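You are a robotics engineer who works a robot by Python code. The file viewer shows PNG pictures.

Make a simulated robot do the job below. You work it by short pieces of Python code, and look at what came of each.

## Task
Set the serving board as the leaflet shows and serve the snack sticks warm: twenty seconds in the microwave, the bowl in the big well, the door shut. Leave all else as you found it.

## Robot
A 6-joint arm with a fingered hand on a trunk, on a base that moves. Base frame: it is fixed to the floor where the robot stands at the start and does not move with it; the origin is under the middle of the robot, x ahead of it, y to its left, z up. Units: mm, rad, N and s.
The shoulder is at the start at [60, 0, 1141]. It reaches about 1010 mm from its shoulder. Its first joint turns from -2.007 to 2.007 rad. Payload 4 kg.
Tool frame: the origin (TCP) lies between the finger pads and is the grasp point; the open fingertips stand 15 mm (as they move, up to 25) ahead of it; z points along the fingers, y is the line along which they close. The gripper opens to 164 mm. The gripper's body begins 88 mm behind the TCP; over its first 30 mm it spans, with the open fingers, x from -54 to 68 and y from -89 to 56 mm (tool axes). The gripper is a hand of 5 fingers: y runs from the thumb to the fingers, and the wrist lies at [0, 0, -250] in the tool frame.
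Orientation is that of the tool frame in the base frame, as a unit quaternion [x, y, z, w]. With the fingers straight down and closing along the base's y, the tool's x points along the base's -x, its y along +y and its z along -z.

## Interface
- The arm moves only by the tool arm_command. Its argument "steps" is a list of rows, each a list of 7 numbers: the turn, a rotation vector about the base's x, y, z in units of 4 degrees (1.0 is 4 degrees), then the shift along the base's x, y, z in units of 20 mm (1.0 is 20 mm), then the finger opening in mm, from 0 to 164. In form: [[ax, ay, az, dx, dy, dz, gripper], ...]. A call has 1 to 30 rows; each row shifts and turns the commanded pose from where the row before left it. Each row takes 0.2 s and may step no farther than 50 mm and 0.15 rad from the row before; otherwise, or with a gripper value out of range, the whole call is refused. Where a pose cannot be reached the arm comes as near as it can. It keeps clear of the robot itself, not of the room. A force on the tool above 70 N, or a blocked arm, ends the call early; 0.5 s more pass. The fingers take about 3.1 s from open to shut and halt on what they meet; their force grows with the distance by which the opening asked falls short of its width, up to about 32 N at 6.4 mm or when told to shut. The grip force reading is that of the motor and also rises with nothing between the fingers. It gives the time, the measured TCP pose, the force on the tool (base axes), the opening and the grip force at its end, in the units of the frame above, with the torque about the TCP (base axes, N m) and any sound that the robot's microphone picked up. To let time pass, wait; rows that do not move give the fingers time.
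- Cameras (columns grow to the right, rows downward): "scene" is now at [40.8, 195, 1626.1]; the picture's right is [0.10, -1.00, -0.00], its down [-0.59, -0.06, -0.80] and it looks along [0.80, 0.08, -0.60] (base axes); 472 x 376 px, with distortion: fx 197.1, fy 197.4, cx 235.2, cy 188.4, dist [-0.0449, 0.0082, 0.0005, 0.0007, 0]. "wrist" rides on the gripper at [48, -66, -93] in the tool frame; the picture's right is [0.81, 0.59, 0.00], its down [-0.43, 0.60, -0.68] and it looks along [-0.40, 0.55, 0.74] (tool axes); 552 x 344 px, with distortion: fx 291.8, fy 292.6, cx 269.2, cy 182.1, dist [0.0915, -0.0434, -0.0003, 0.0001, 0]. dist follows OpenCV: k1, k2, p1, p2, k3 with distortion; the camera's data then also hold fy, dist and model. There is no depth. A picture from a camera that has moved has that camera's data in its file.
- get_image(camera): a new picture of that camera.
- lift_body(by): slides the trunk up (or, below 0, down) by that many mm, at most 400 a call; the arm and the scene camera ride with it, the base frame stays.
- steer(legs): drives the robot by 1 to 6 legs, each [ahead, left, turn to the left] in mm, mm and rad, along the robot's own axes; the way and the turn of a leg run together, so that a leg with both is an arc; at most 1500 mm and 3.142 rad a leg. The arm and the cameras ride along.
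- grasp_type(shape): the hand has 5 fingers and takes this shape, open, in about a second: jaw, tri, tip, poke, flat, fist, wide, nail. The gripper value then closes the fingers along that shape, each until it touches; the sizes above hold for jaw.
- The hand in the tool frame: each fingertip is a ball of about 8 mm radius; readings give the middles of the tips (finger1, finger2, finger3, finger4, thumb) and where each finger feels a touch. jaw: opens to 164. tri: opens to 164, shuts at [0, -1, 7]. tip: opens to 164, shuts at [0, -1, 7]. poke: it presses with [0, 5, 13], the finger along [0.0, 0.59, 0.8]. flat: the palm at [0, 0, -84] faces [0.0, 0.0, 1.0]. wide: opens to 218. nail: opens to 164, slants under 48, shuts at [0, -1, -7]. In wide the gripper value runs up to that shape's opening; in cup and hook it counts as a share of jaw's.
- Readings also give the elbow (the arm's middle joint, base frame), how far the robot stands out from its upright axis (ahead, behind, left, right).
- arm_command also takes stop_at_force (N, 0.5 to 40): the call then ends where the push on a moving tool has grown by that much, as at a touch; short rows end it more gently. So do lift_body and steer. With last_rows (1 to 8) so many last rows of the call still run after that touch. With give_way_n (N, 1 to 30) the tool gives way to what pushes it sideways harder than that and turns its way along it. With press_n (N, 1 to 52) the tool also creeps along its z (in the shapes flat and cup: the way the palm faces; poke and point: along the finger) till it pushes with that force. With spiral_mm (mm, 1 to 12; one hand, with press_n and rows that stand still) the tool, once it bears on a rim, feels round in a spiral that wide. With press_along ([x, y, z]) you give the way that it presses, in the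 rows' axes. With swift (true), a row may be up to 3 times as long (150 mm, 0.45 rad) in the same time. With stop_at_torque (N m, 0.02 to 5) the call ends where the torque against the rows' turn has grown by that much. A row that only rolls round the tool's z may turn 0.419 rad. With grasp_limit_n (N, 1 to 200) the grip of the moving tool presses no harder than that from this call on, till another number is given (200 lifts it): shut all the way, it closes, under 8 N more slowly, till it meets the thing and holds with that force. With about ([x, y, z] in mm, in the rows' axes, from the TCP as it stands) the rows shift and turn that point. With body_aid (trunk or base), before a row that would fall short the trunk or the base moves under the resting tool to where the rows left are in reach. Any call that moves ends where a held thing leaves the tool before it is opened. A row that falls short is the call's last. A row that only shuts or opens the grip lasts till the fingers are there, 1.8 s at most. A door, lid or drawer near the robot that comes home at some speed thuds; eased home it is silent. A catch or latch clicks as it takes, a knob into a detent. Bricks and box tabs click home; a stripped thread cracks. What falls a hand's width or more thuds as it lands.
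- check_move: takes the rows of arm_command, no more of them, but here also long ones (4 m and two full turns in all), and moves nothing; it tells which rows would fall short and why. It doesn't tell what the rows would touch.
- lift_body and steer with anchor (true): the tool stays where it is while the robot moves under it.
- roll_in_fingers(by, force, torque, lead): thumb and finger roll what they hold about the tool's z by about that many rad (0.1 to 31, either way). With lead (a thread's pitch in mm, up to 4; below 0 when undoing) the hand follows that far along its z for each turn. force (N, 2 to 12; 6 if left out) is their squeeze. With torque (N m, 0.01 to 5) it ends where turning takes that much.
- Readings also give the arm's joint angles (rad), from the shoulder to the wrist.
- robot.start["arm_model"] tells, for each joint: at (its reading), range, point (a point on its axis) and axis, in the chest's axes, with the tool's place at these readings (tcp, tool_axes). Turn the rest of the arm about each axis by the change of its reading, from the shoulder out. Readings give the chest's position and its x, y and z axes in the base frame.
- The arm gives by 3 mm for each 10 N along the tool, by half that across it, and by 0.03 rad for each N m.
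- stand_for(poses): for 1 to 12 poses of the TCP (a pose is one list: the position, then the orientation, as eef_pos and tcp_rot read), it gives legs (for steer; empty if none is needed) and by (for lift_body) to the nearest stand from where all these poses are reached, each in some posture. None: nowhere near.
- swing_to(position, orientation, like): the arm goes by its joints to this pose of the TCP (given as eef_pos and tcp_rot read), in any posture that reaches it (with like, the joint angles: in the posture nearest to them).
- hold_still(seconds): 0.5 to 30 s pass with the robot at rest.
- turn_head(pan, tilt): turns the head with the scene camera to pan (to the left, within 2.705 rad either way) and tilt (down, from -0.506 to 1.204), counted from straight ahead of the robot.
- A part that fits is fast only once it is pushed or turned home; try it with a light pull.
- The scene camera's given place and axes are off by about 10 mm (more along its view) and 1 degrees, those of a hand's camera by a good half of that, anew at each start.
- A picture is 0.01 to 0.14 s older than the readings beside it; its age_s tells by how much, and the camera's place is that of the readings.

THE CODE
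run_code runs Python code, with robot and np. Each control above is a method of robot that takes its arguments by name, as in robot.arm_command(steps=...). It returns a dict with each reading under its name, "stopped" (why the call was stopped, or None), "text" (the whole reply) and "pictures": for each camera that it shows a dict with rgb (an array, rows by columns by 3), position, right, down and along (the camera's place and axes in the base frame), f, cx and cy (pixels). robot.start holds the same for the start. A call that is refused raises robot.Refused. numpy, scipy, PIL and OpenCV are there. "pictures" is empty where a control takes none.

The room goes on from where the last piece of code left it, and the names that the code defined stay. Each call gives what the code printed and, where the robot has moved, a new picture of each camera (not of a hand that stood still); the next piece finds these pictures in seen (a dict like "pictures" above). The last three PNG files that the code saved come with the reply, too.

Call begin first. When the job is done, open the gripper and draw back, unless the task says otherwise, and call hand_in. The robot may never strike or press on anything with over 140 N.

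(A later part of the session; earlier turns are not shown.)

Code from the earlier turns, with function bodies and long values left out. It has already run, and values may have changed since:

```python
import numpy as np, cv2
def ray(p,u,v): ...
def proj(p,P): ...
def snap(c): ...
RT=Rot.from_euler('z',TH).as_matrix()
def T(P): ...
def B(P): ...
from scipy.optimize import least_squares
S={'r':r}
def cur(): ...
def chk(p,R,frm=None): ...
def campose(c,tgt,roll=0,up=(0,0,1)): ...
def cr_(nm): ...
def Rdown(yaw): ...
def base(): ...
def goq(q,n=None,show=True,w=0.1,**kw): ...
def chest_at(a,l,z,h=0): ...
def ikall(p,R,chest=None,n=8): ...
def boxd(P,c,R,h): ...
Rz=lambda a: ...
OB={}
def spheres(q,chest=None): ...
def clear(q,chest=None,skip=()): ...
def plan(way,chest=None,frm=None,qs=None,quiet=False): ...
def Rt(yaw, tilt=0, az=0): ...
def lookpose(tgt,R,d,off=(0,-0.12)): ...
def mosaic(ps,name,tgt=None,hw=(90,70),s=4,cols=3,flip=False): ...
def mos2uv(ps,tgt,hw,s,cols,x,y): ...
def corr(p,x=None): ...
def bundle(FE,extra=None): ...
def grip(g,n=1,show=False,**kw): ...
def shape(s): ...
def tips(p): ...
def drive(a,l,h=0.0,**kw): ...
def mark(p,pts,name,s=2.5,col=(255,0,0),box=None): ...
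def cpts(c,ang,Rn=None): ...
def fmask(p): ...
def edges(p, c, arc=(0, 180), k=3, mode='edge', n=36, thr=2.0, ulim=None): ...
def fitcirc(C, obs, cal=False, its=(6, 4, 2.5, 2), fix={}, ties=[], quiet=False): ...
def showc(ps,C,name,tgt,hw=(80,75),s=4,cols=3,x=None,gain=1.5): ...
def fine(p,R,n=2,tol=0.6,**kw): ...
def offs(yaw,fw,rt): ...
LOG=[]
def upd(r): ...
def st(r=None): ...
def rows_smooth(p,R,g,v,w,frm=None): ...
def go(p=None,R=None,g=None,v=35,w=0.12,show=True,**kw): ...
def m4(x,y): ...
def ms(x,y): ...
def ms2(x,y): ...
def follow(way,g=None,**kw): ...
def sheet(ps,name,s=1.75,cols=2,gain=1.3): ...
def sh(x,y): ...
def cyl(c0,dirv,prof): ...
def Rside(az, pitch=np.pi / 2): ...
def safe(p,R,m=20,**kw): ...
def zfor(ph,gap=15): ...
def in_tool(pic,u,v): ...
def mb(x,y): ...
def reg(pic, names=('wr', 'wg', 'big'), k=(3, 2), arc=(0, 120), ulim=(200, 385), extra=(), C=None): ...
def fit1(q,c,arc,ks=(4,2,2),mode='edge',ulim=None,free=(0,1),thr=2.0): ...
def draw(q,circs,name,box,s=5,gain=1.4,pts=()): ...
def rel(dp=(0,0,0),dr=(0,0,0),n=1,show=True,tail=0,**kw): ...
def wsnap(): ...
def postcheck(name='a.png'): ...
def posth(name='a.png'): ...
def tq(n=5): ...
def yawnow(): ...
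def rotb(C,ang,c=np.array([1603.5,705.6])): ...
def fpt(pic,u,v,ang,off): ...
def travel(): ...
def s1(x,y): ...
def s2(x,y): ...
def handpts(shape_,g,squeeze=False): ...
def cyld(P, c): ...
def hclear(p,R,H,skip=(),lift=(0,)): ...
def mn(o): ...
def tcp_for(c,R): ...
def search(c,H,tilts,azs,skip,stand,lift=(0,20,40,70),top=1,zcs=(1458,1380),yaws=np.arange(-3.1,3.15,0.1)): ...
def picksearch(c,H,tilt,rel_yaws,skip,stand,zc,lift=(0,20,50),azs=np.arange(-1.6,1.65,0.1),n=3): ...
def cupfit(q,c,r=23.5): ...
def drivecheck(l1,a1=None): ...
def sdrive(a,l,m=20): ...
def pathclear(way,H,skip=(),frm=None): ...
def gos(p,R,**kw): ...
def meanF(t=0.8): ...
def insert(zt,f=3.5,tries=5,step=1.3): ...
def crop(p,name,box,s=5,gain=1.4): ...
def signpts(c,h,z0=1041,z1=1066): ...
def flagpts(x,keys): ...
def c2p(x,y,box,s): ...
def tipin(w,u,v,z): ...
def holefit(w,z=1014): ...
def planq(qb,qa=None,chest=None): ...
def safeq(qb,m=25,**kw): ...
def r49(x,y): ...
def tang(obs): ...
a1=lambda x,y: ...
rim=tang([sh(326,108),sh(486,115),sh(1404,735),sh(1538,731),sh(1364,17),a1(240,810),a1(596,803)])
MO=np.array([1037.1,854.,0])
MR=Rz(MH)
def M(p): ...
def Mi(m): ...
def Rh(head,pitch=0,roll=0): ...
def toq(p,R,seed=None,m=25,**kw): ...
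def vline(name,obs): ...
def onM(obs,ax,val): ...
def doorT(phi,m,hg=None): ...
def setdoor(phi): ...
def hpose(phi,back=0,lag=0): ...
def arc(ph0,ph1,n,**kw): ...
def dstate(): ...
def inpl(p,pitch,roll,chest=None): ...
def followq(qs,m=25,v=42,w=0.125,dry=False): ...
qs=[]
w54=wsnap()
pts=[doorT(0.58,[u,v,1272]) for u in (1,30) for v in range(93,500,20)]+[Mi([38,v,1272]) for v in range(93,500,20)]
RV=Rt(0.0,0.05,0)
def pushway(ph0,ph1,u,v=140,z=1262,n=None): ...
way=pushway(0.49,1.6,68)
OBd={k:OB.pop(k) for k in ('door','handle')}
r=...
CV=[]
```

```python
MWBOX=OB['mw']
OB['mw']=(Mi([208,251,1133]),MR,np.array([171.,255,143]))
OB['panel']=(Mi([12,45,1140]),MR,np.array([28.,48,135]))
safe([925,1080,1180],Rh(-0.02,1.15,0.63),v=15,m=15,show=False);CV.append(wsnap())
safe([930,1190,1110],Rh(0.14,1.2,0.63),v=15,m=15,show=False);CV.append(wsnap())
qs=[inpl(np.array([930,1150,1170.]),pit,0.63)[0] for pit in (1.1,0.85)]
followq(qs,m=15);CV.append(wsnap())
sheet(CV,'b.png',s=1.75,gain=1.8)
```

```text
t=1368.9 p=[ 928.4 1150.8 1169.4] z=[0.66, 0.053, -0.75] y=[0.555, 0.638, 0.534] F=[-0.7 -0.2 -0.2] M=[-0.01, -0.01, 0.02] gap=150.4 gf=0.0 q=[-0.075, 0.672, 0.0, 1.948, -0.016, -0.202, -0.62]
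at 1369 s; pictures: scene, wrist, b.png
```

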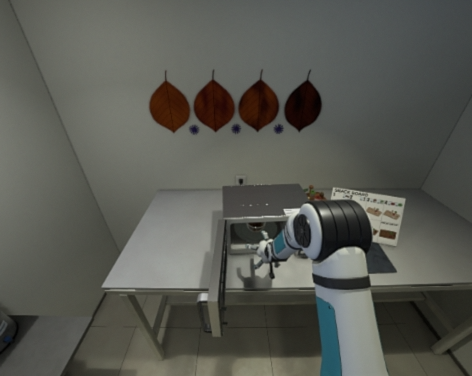

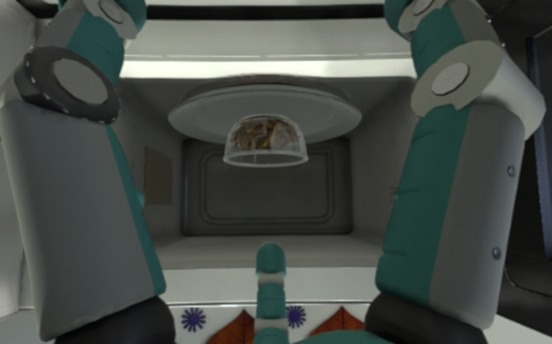

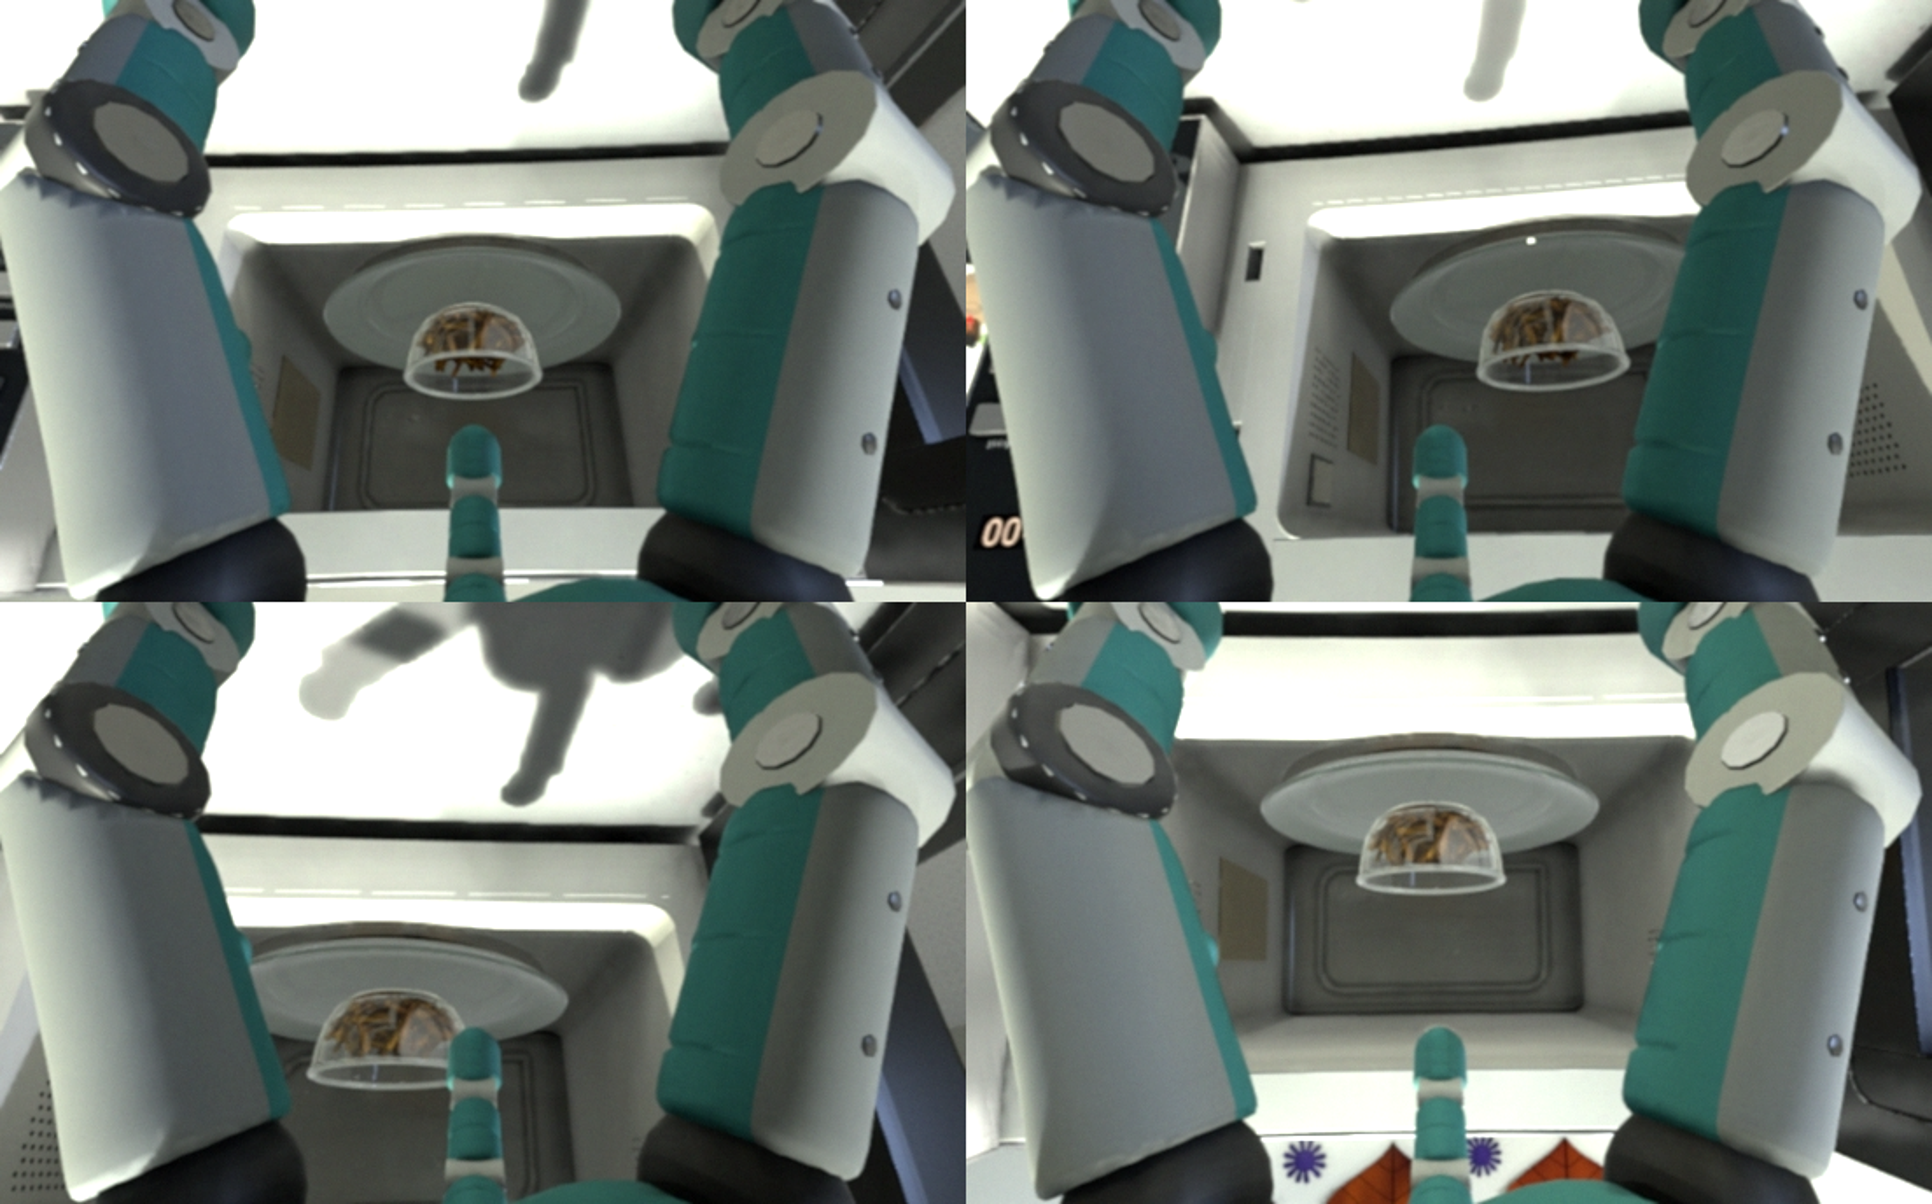

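```python
def hline(name,obs):
    A=np.zeros((2,2));b=np.zeros(2)
    for p,u,v in obs:
        o,d=ray(p,u,v);o=M(T(o))[[0,2]];d=(MR.T@RT.T@d)[[0,2]];d/=np.linalg.norm(d);N=np.eye(2)-np.outer(d,d);A+=N;b+=N@o
    x=np.linalg.solve(A,b);print(name,x);return x
hline('top edge',[sh(400,511),sh(1550,534),sh(1350,1070)])
hline('floor edge',[sh(470,204),sh(1500,189),sh(470,894),sh(1430,700)])
hline('bottom edge',[sh(470,165),sh(1500,140),sh(470,838),sh(1430,638)])
for o in (sh(400,511),sh(1350,1070),sh(1283,500),sh(717,250),sh(680,950)): print(onM(o,0,38))
rim=tang([sh(404,378),sh(542,374),sh(1477,370),sh(1630,361),sh(307,1071),sh(1356,880),sh(1506,879)])
tn=tang([sh(324,318),sh(621,312),sh(1391,316),sh(568,998),sh(1260,806),sh(1599,804)])
print(M(rim[:3]),M(tn[:3]))
showc(CV,{'rim':rim,'tn':tn},'a.png',[*rim[:2],1090],hw=(60,40),s=8,cols=2,gain=2.2)
```

```text
top edge [  44.  1237.8]
floor edge [  44.  1039.4]
bottom edge [  43.1 1004.3]
[  38.   268.4 1238.5]
[  38.   262.8 1236.7]
[  38.   146.1 1220.6]
[  38.   462.8 1082.8]
[  38.   466.1 1072. ]
[1208.2 1172.6 1115.1   61.3] [-0.6 -0.7 -0.4 -0.  -0.1  0.5 -0.1  0.3 -0.1  0.4  0.7 -0.4  0.4 -0.1]
[1221.4 1173.5 1062.6  137.2] [-0.4 -0.8 -0.5  0.1 -0.7 -0.7 -0.   0.7  1.1 -0.2  0.6  0.5]
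[ 191.7  306.6 1115.1] [ 204.9  306.6 1062.6]
at 1369 s; pictures: a.png
```

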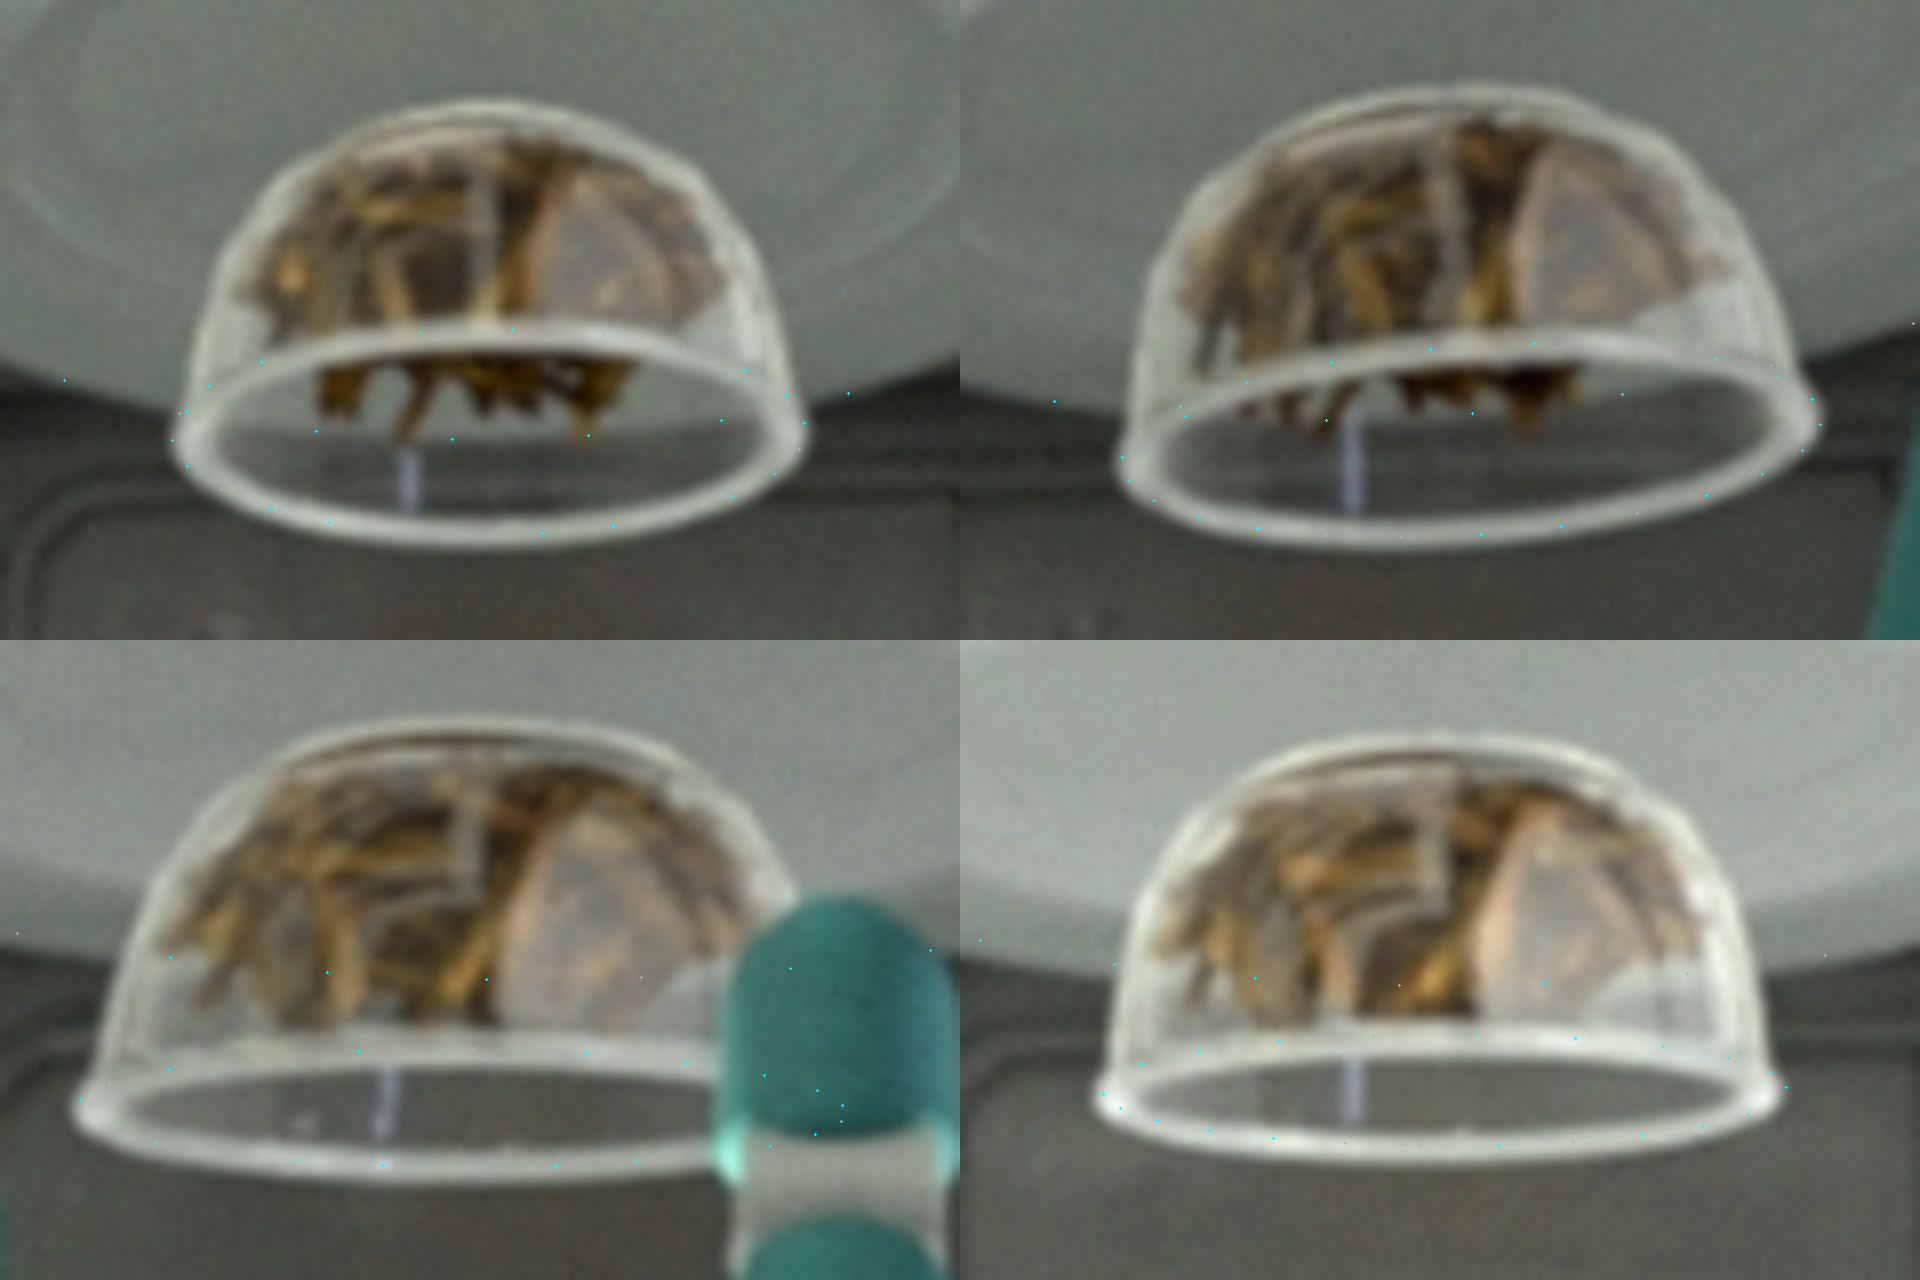

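```python
PROF=np.array([[0,2],[35,2],[41.8,9.5],[49.2,18.5],[53.4,29],[55.5,40],[56.9,51],[57.9,57]])  # wall mid-line (r,h), half thickness 1.9
def bowld(P,c):   # c = centre of base
    r=np.linalg.norm(P[:,:2]-c[:2],axis=1);X=np.c_[r,P[:,2]-c[2]];d=np.linalg.norm(X-[58.3,58],axis=1)-2.9
    for a,b in zip(PROF,PROF[1:]):
        t=np.clip((X-a)@(b-a)/((b-a)@(b-a)),0,1);d=np.minimum(d,np.linalg.norm(X-a-t[:,None]*(b-a),axis=1)-1.9)
    return d
TNC=Mi([205,306.6,1058])
def cavd(P):
    m=(P-MO)@MR;u,v,z=m.T
    box=lambda a,b:np.where((a>0)&(b>0),np.hypot(a,b),np.maximum(a,b))
    r=np.linalg.norm(P[:,:2]-TNC[:2],axis=1)
    return dict(top=box(44-u,1237.5-z),floor=box(43-u,z-1039.5),plate=box(r-137,z-1062.5),right=box(44-u,v-146),left=box(44-u,465-v),table=z-990)
def fullhand(g,sq,sh_='tri'):
    H=handpts(sh_,g,sq);return np.vstack([H,[[0,0,z,r,7] for z,r in ((-135,45),(-160,46),(-190,48),(-220,55),(-250,58))]])
def chk(p,R,H,c):
    P=p+H[:,:3]@R.T;o={k:(round(float((d-H[:,3]).min()),1),int(H[(d-H[:,3]).argmin(),4])) for k,d in cavd(P).items()}
    d=bowld(P,c)-H[:,3];o['bowl']=[round(float(d[H[:,4]==i].min()),1) for i in range(5)];return o
BC=np.array([1208.2,1172.6,1058.]);hd0=0.08
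def rimgrip(c,hd,th,du,h): 
    R=Rh(hd,th,0);return c+np.array([np.cos(hd),np.sin(hd),0])*du+[0,0,h],R
for th in (0.5,0.56):
  for h in (44,47):
    def f(x):
        o=chk(*rimgrip(BC,hd0,th,x[0],h),fullhand(x[1],True),BC);p,R=rimgrip(BC,hd0,th,x[0],h);H=fullhand(x[1],True);d=bowld(p+H[:,:3]@R.T,BC)-H[:,3]
        return [d[H[:,4]==1].min()+1,d[H[:,4]==4].min()+1]
    s=least_squares(f,[-59,20],diff_step=1e-3);p,R=rimgrip(BC,hd0,th,s.x[0],h)
    print(th,h,s.x,chk(p,R,fullhand(s.x[1],True),BC));print('    open',chk(p,R,fullhand(36,False),BC),'\n    up',chk(p+[0,0,16],R,fullhand(40,False),BC))
```

```text
0.5 44 [-56.3  26.1] {'top': (30.5, 7), 'floor': (23.1, 4), 'plate': (0.1, 4), 'right': (62.3, 3), 'left': (61.9, 0), 'table': (72.6, 4), 'bowl': [49.2, -1.0, -1.0, 49.2, -1.0]}
    open {'top': (30.5, 7), 'floor': (20.0, 4), 'plate': (-3.0, 4), 'right': (38.3, 3), 'left': (38.4, 0), 'table': (69.5, 4), 'bowl': [66.5, 1.9, 1.9, 66.5, 2.8]} 
    up {'top': (16.1, 7), 'floor': (34.7, 4), 'plate': (11.7, 4), 'right': (38.3, 3), 'left': (38.4, 0), 'table': (84.2, 4), 'bowl': [65.5, 13.4, 13.4, 65.5, -0.5]}
0.5 47 [-58.2  24.5] {'top': (28.7, 7), 'floor': (26.7, 4), 'plate': (3.7, 4), 'right': (62.3, 3), 'left': (61.9, 0), 'table': (76.2, 4), 'bowl': [49.7, -1.0, -1.0, 49.7, -1.0]}
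    open {'top': (28.7, 7), 'floor': (23.0, 4), 'plate': (-0.0, 4), 'right': (38.3, 3), 'left': (38.4, 0), 'table': (72.5, 4), 'bowl': [67.8, 2.2, 2.2, 67.8, 3.4]} 
    up {'top': (14.0, 5), 'floor': (37.7, 4), 'plate': (14.7, 4), 'right': (38.3, 3), 'left': (38.4, 0), 'table': (87.2, 4), 'bowl': [67.0, 14.8, 14.8, 67.0, 0.8]}
0.56 44 [-56.1  23.8] {'top': (20.9, 7), 'floor': (27.2, 0), 'plate': (4.2, 0), 'right': (62.3, 3), 'left': (61.9, 0), 'table': (76.7, 0), 'bowl': [49.9, -1.0, -1.0, 49.9, -1.0]}
    open {'top': (20.9, 7), 'floor': (23.7, 4), 'plate': (0.7, 4), 'right': (38.3, 3), 'left': (38.4, 0), 'table': (73.2, 4), 'bowl': [65.7, 2.5, 2.5, 65.7, 3.9]} 
    up {'top': (7.9, 7), 'floor': (38.5, 4), 'plate': (15.5, 4), 'right': (38.3, 3), 'left': (38.4, 0), 'table': (88.0, 4), 'bowl': [65.4, 13.3, 13.3, 65.4, 0.9]}
0.56 47 [-58.   21.8] {'top': (20.0, 7), 'floor': (30.2, 0), 'plate': (7.2, 0), 'right': (62.3, 3), 'left': (62.0, 0), 'table': (79.7, 0), 'bowl': [50.4, -1.0, -1.0, 50.4, -1.0]}
    open {'top': (20.0, 7), 'floor': (26.7, 4), 'plate': (3.7, 4), 'right': (38.2, 3), 'left': (38.4, 0), 'table': (76.2, 4), 'bowl': [67.2, 2.6, 2.6, 67.2, 4.6]} 
    up {'top': (6.1, 7), 'floor': (41.5, 4), 'plate': (18.5, 4), 'right': (38.2, 3), 'left': (38.4, 0), 'table': (91.0, 4), 'bowl': [67.0, 14.5, 14.5, 67.0, 2.2]}
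at 1369 s; pictures: none, as the robot has not moved
```

```python
TH0=0.52
def shoulder():
    return T(np.array(S['r']['chest position'])+np.array(S['r']['chest axes']).T@[58.7,0,0])
s=shoulder();hd0=np.arctan2(BC[1]-s[1],BC[0]-s[0]);print(hd0,s)
e0=np.array([np.cos(hd0),np.sin(hd0),0])
pg,RG=rimgrip(BC,hd0,TH0,-58.2,47)
grip(40,1)
qs=[inpl(pg-e0*200+[0,0,50],0.7,0.3)[0],inpl(pg-e0*170+[0,0,30],TH0,0)[0]]
followq(qs,m=15)
shape('tri');grip(40,3,grasp_limit_n=4)
mwb=OB.pop('mw');plan([(pg-e0*50+[0,0,15],RG),(pg,RG)]);OB['mw']=mwb
gos(pg-e0*55+[0,0,15],RG,v=10,stop_at_force=3);st()
w55=wsnap();q=corr(w55)
draw(q,[[*BC[:2],1116,61],[*BC[:2],1058,37]],'a.png',(120,0,420,230),s=5,gain=2)
```

```text
0.07721742036413712 [ 279.  1100.7 1437.4]
t=1373.6 p=[ 981.6 1154.5 1134.4] z=[0.866, 0.069, -0.495] y=[0.494, 0.038, 0.869] F=[0.6 0.2 0.4] M=[0.01, 0.01, 0.01] gap=40.1 gf=0.0 q=[-0.075, 0.916, 0.0, 1.854, -0.003, -0.682, 0.002]
plan err 0.0 [-0.08, 1.3, 0.0, 1.09, -0.0, -0.29, 0.0] {'table': (81, 'f3'), 'door': (66, 'f0'), 'panel': (91, 'f3')}
t=1382.9 p=[1097.7 1165.6 1117.5] z=[0.865, 0.058, -0.498] y=[0.496, 0.036, 0.867] F=[0.2 0.2 0.2] M=[0.03, 0.01, -0.05] gap=40.7 gf=0.1 q=[-0.08, 1.134, 0.0, 1.391, 0.024, -0.436, -0.019]
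at 1383 s; pictures: scene, wrist, a.png
```

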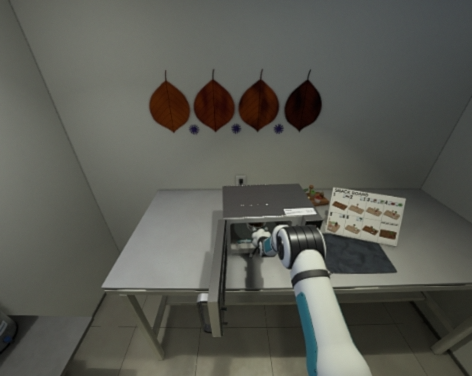

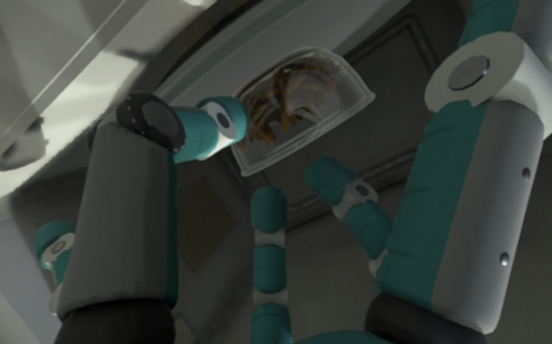

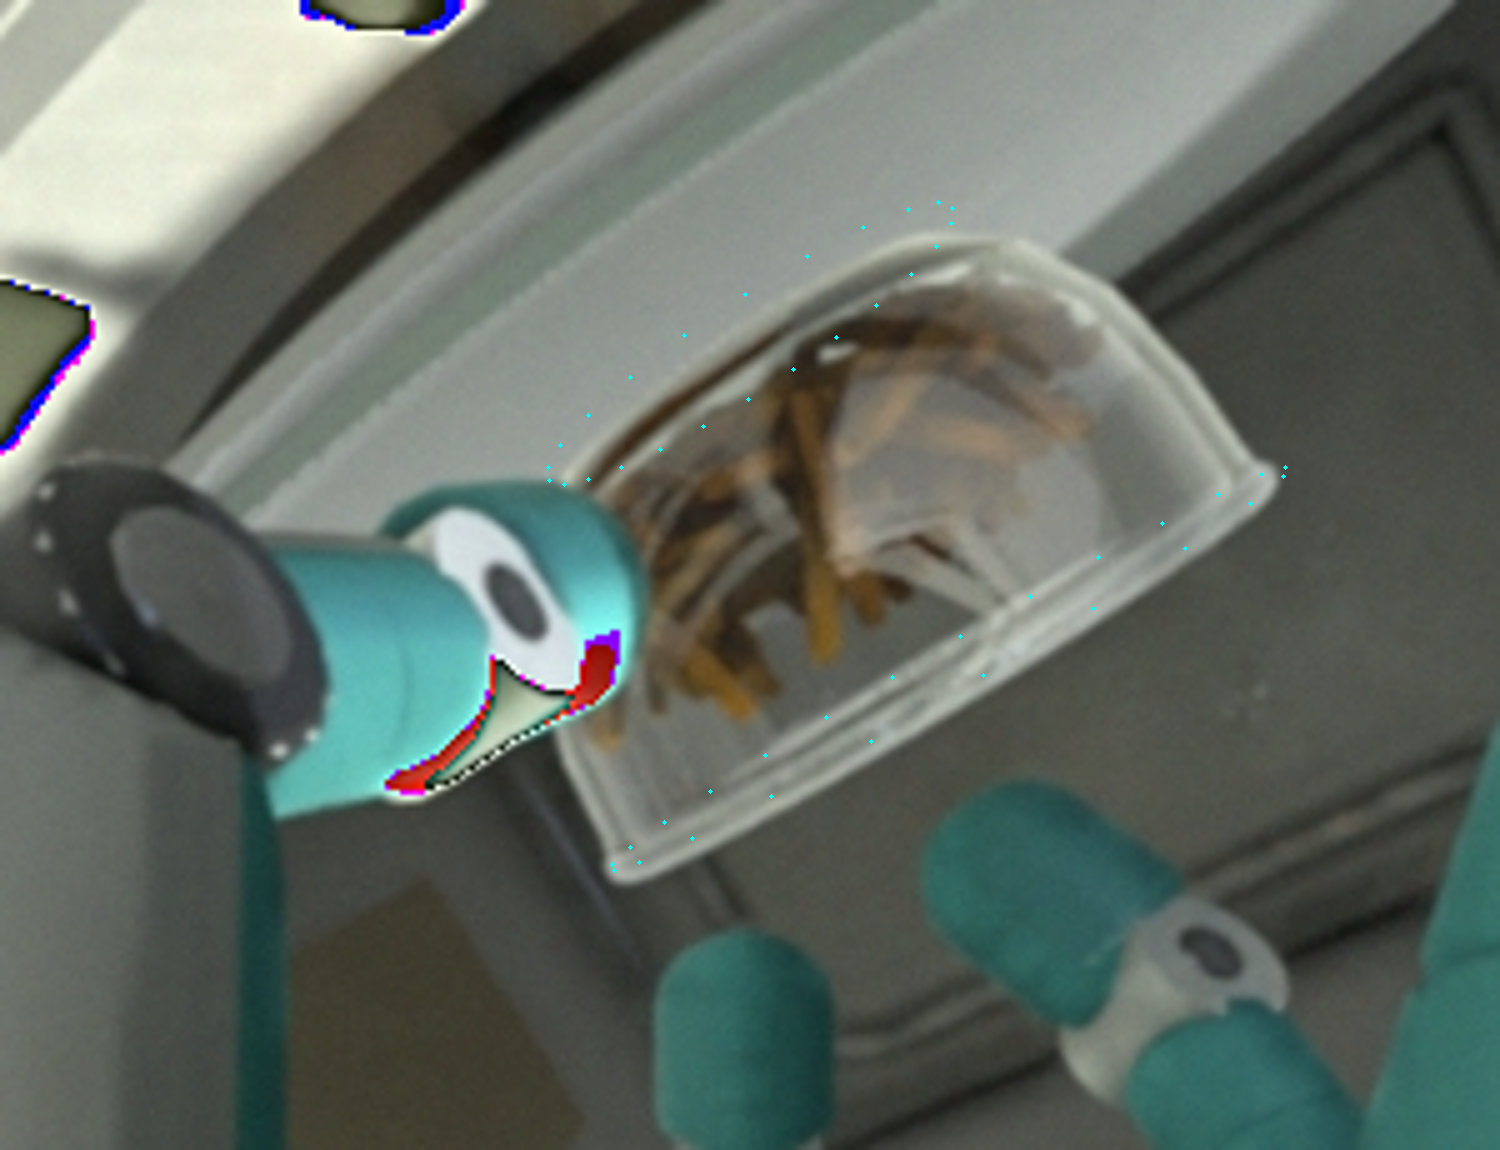

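```python
def a5(w,x,y,box,s): return (corr(w),box[0]+x/s-0.5,box[1]+y/s-0.5)
def rimfit(w,ends,x0,r=60.3,z=1117):
    # ends: the two outer ends of the rim in the picture; fit centre with known r and z prior
    q=corr(w);E=np.array(ends);d=(E[1]-E[0])/np.linalg.norm(E[1]-E[0])
    def f(x):
        uv=proj(q,cpts([*x,r],np.linspace(0,6.283,240)));s=uv@d
        return np.r_[uv[s.argmin()]-E[0],uv[s.argmax()]-E[1],(x[2]-z)*0.3]
    s=least_squares(f,[*x0[:2],z],diff_step=2e-4);return s.x,np.round(s.fun,1)
print(rimfit(w55,[a5(w55,607,872,(120,0),5)[1:],a5(w55,1277,476,(120,0),5)[1:]],BC))
BC=np.array([1208.5,1172.6,1059.])
pg,RG=rimgrip(BC,hd0,TH0,-58.0,47)
gos(pg-e0*4+[0,0,14],RG,v=5,stop_at_force=1.5);st()
w56=wsnap()
gos(pg-e0*1+[0,0,6],RG,v=3,stop_at_force=1.5)
gos(pg,RG,v=3,stop_at_force=1.5);st()
w57=wsnap()
draw(corr(w56),[[*BC[:2],1117,60.3]],'a.png',(150,40,430,260),s=4,gain=2.)
draw(corr(w57),[[*BC[:2],1117,60.3]],'b.png',(150,40,430,260),s=4,gain=2.)
```

```text
(array([1207.3, 1171.5, 1116.1]), array([ 0.1,  0. , -0. ,  0. , -0.3]))
t=1385.4 p=[1144.9 1166.6 1120.5] z=[0.865, 0.066, -0.498] y=[0.496, 0.044, 0.867] F=[-0.3 -0.7 -0.3] M=[-0.0, -0.03, -0.01] gap=40.7 gf=0.1 q=[-0.075, 1.236, 0.0, 1.157, -0.005, -0.304, 0.0]
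   !! 1387.8 stopped in row 2: the force on the tool changed by as much as was asked; the commanded pose now lies on the row's line, as far along as the tool got
t=1387.8 p=[1150.6 1170.  1109.6] z=[0.864, 0.069, -0.499] y=[0.497, 0.038, 0.867] F=[-0.  -0.3 -0.1] M=[0.06, 0.01, -0.01] gap=40.4 gf=0.0 q=[-0.077, 1.279, 0.0, 1.103, -0.012, -0.291, 0.014]
Traceback (most recent call last):
  File "code185", line 15, in <module>
    gos(pg,RG,v=3,stop_at_force=1.5);st()
    ~~~^^^^^^^^^^^^^^^^^^^^^^^^^^^^^
  File "code96", line 4, in gos
    if r['stopped']: st();raise RuntimeError(r['stopped'])
                          ^^^^^^^^^^^^^^^^^^^^^^^^^^^^^^^^
RuntimeError: stopped in row 2: the force on the tool changed by as much as was asked; the commanded pose now lies on the row's line, as far along as the tool got
at 1388 s; pictures: scene, wrist
```

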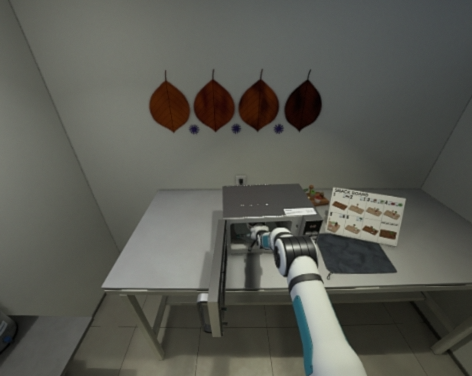

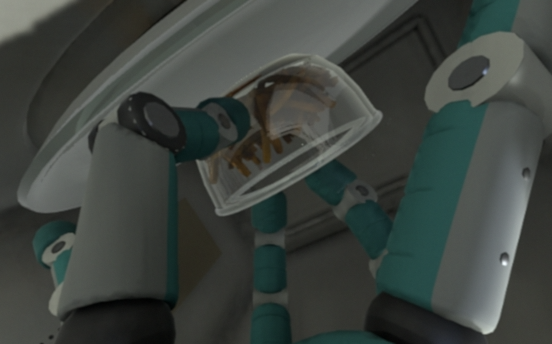

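```python
w57=wsnap();print(w57['tp'],chk(w57['tp'],w57['tR'],fullhand(40,False),BC),S['r']['fingertips'])
draw(corr(w57),[[*BC[:2],1116.5,60.3],[*TNC[:2],1063,137]],'b.png',(0,0,430,260),s=4,gain=2.)
sc=snap('scene');crop(sc,'a.png',(215,195,335,285),10,1.3)
print(LOG[-1][:1500])
```

```text
[1151.3 1170.4 1109. ] {'top': (21.4, 7), 'floor': (27.2, 4), 'plate': (4.2, 4), 'right': (40.7, 3), 'left': (36.0, 0), 'table': (76.7, 4), 'bowl': [67.9, 5.6, 6.8, 65.3, 3.5]} [[110.5, -36.0, -8.5], [16.1, 21.9, 6.4], [-16.0, 21.8, 6.9], [-110.9, -36.5, -8.7], [0.2, -28.0, 5.4]]
clock: 1387.8
eef_pos: [1441.8, 783.5, 1109.6]
tcp_rot: [0.675, 0.542, 0.314, 0.39]
wrist_force: [-0.1, -0.3, -0.1]
ft_torque: [0.06, -0.01, -0.01]
finger_gap: 40.4
grip_force: 0.0
shape: tri
fingertips: [[110.5, -36.0, -8.5], [16.1, 21.9, 6.4], [-16.0, 21.8, 6.9], [-110.9, -36.5, -8.7], [0.2, -28.0, 5.4]]
joint angles: [-0.077, 1.279, 0.0, 1.103, -0.012, -0.291, 0.014]
elbow: [924.8, 895.2, 1501.3]
joints allow a turn about the tool's z of: [2.967, -2.967]
trunk travel left (down, up): [-965.0, 25.0]
robot x, y, heading: [529.1, 984.8, -0.297]
stands out: [962.0, 322.0, 318.0, 308.0]
chest position: [532.9, 988.1, 1437.0]
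chest axes: [[0.9569, -0.2905, -0.0025], [0.2905, 0.9569, -0.0011], [0.0027, 0.0003, 1.0]]
head pan, tilt: [-0.002, 0.552]
stopped in row 2: the force on the tool changed by as much as was asked; the commanded pose now lies on the row's line, as far along as the tool got
at 1388 s; pictures: b.png, a.png
```

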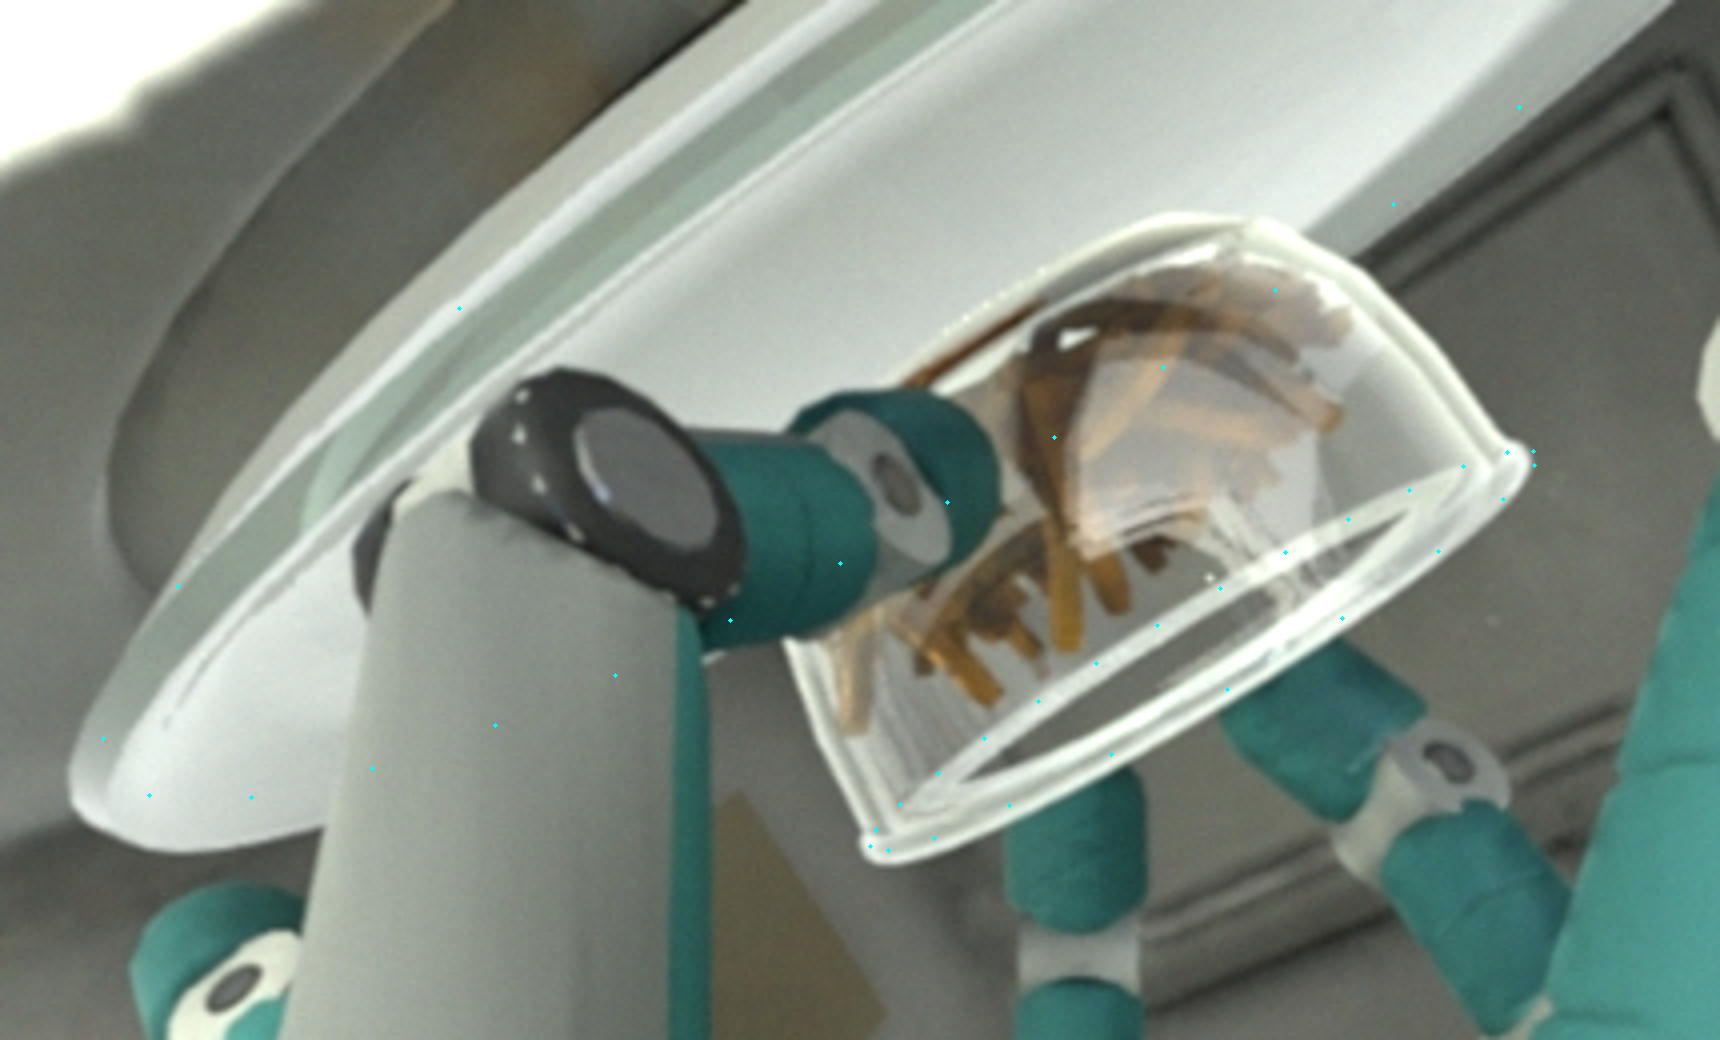

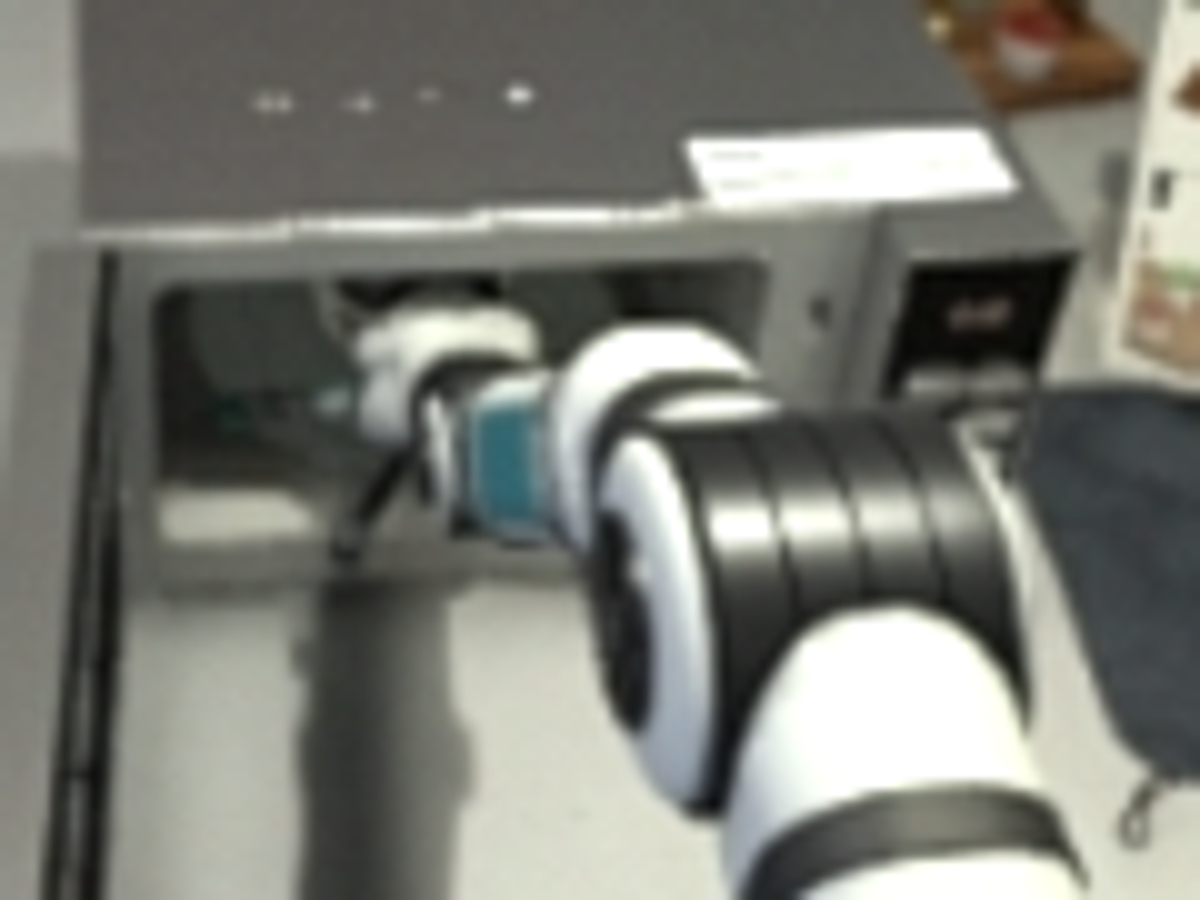

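```python
def fullhand(g,sq,sh_='tri'):
    H=handpts(sh_,g,sq);return np.vstack([H,[[0,0,z,r,7] for z,r in ((-135,38),(-160,38),(-190,42),(-220,50),(-250,55))]])
BC=np.array([1208.0,1172.0,1059.]);TH1=0.62
def solvegrip(c,hd,th,h):
    def f(x):
        p,R=rimgrip(c,hd,th,x[0],h);H=fullhand(x[1],True);d=bowld(p+H[:,:3]@R.T,c)-H[:,3]
        return [d[H[:,4]==1].min()+1,d[H[:,4]==4].min()+1]
    return least_squares(f,[-59,20],diff_step=1e-3).x
x=solvegrip(BC,hd0,TH1,46);pg,RG=rimgrip(BC,hd0,TH1,x[0],46);print(x,pg,chk(pg,RG,fullhand(x[1],True),BC),chk(pg,RG,fullhand(32,False),BC))
gos(pg+[0,0,5],RG,v=3,w=0.02,stop_at_force=2);st()
grip(32,2)
r=go(pg,RG,v=1.5,stop_at_force=2)
w58=wsnap();print(w58['tp'])
draw(corr(w58),[[*BC[:2],1116.5,60.3]],'b.png',(100,20,430,260),s=4,gain=2.)
```

```text
[-57.2  20.4] [1151.  1167.6 1105. ] {'top': (18.2, 7), 'floor': (31.0, 0), 'plate': (8.0, 0), 'right': (61.9, 3), 'left': (62.4, 0), 'table': (80.5, 0), 'bowl': [51.0, -1.0, -1.0, 51.0, -1.0]} {'top': (18.2, 7), 'floor': (31.7, 4), 'plate': (8.7, 4), 'right': (37.9, 3), 'left': (38.8, 0), 'table': (81.2, 4), 'bowl': [65.9, 2.3, 2.3, 65.9, 3.7]}
t=1389.2 p=[1150.5 1166.5 1108.4] z=[0.813, 0.064, -0.579] y=[0.577, 0.047, 0.815] F=[ 0.5 -0.4 -0.7] M=[-0.0, 0.01, 0.01] gap=40.6 gf=0.1 q=[-0.073, 1.265, 0.0, 1.066, -0.033, -0.148, 0.031]
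t=1391.7 p=[1148.5 1167.6 1105.7] z=[0.814, 0.057, -0.578] y=[0.577, 0.04, 0.816] F=[ 0.2  0.4 -0.5] M=[0.04, 0.02, 0.03] gap=31.6 gf=0.1 q=[-0.077, 1.269, 0.0, 1.066, 0.035, -0.15, -0.03]
[1148.5 1167.3 1106.5]
at 1392 s; pictures: scene, wrist, b.png
```

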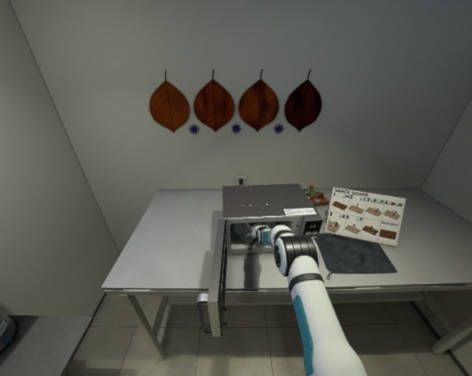

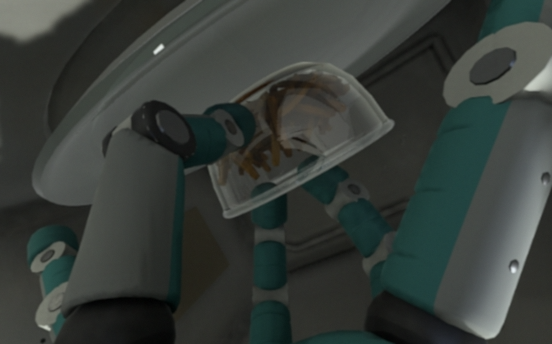

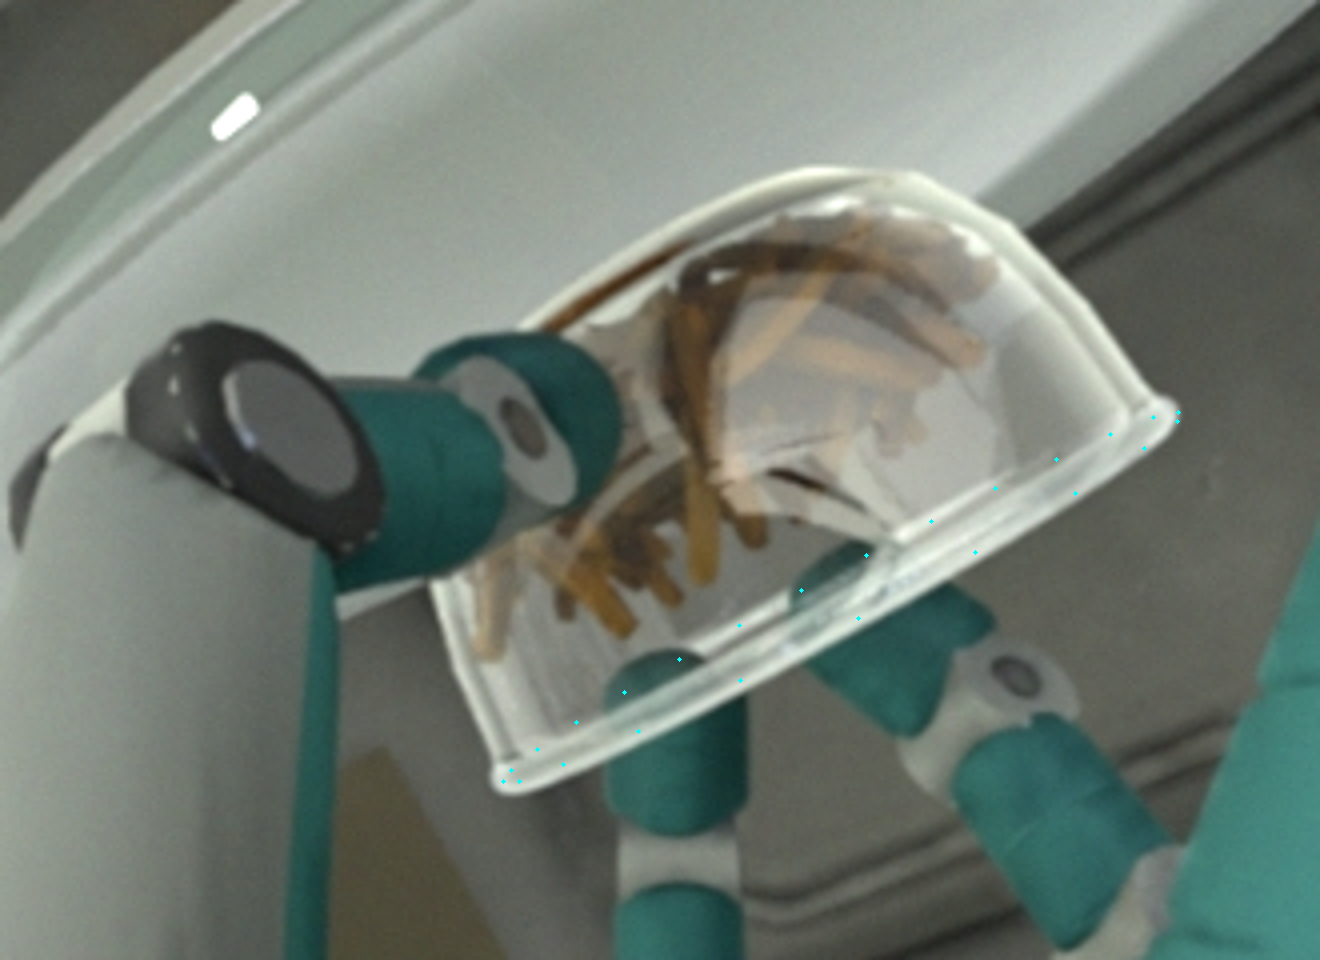

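```python
r=rel(e0*2+[0,0,-2.5],n=3,stop_at_force=2)
grip(0,3,show=True,grasp_limit_n=4)
print(S['r']['fingertips'])
w59=wsnap()
grip(0,3,show=True,grasp_limit_n=8)
print(S['r']['fingertips'])
w60=wsnap()
draw(corr(w59),[[*BC[:2],1116.5,60.3]],'a.png',(100,20,430,260),s=4,gain=2.)
draw(corr(w60),[[*BC[:2],1116.5,60.3]],'b.png',(100,20,430,260),s=4,gain=2.)
```

```text
t=1392.6 p=[1152.  1167.8 1104.7] z=[0.813, 0.056, -0.58] y=[0.578, 0.042, 0.815] F=[ 1.1 -0.9  0.3] M=[-0.03, -0.03, -0.01] gap=31.6 gf=0.0 q=[-0.075, 1.283, 0.0, 1.044, 0.033, -0.14, -0.03]
t=1394.7 p=[1151.4 1168.  1104.9] z=[0.812, 0.057, -0.581] y=[0.579, 0.042, 0.814] F=[-0.3 -0.1  0.6] M=[-0.01, 0.07, 0.03] gap=7.0 gf=3.2 q=[-0.075, 1.281, 0.0, 1.045, 0.035, -0.138, -0.031]
   >> mean force: [0.01, -0.18, 0.2]
   >> touch: [-, -, [-12.6, 7.5, -9.1], -, [-0.9, -13.1, 10.5]]
[[104.0, -34.5, -4.4], [6.6, 6.6, 7.2], [-5.4, 6.4, 10.2], [-102.3, -33.0, -2.5], [-0.2, -18.4, 6.9]]
t=1396.2 p=[1151.6 1167.8 1106.2] z=[0.811, 0.056, -0.582] y=[0.58, 0.042, 0.813] F=[ 0.1 -0.4  0.1] M=[-0.02, 0.12, -0.01] gap=6.2 gf=5.8 q=[-0.077, 1.278, 0.0, 1.047, 0.037, -0.136, -0.031]
   >> mean force: [0.12, 0.1, -0.13]
   >> touch: [-, -, [-11.4, 4.4, -10.9], -, [-0.8, -13.4, 9.7]]
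[[94.2, -31.0, 3.4], [5.4, 4.7, 6.1], [-5.7, 3.3, 9.7], [-91.1, -28.3, 5.3], [-0.2, -18.4, 6.9]]
at 1396 s; pictures: scene, wrist, a.png, b.png
```

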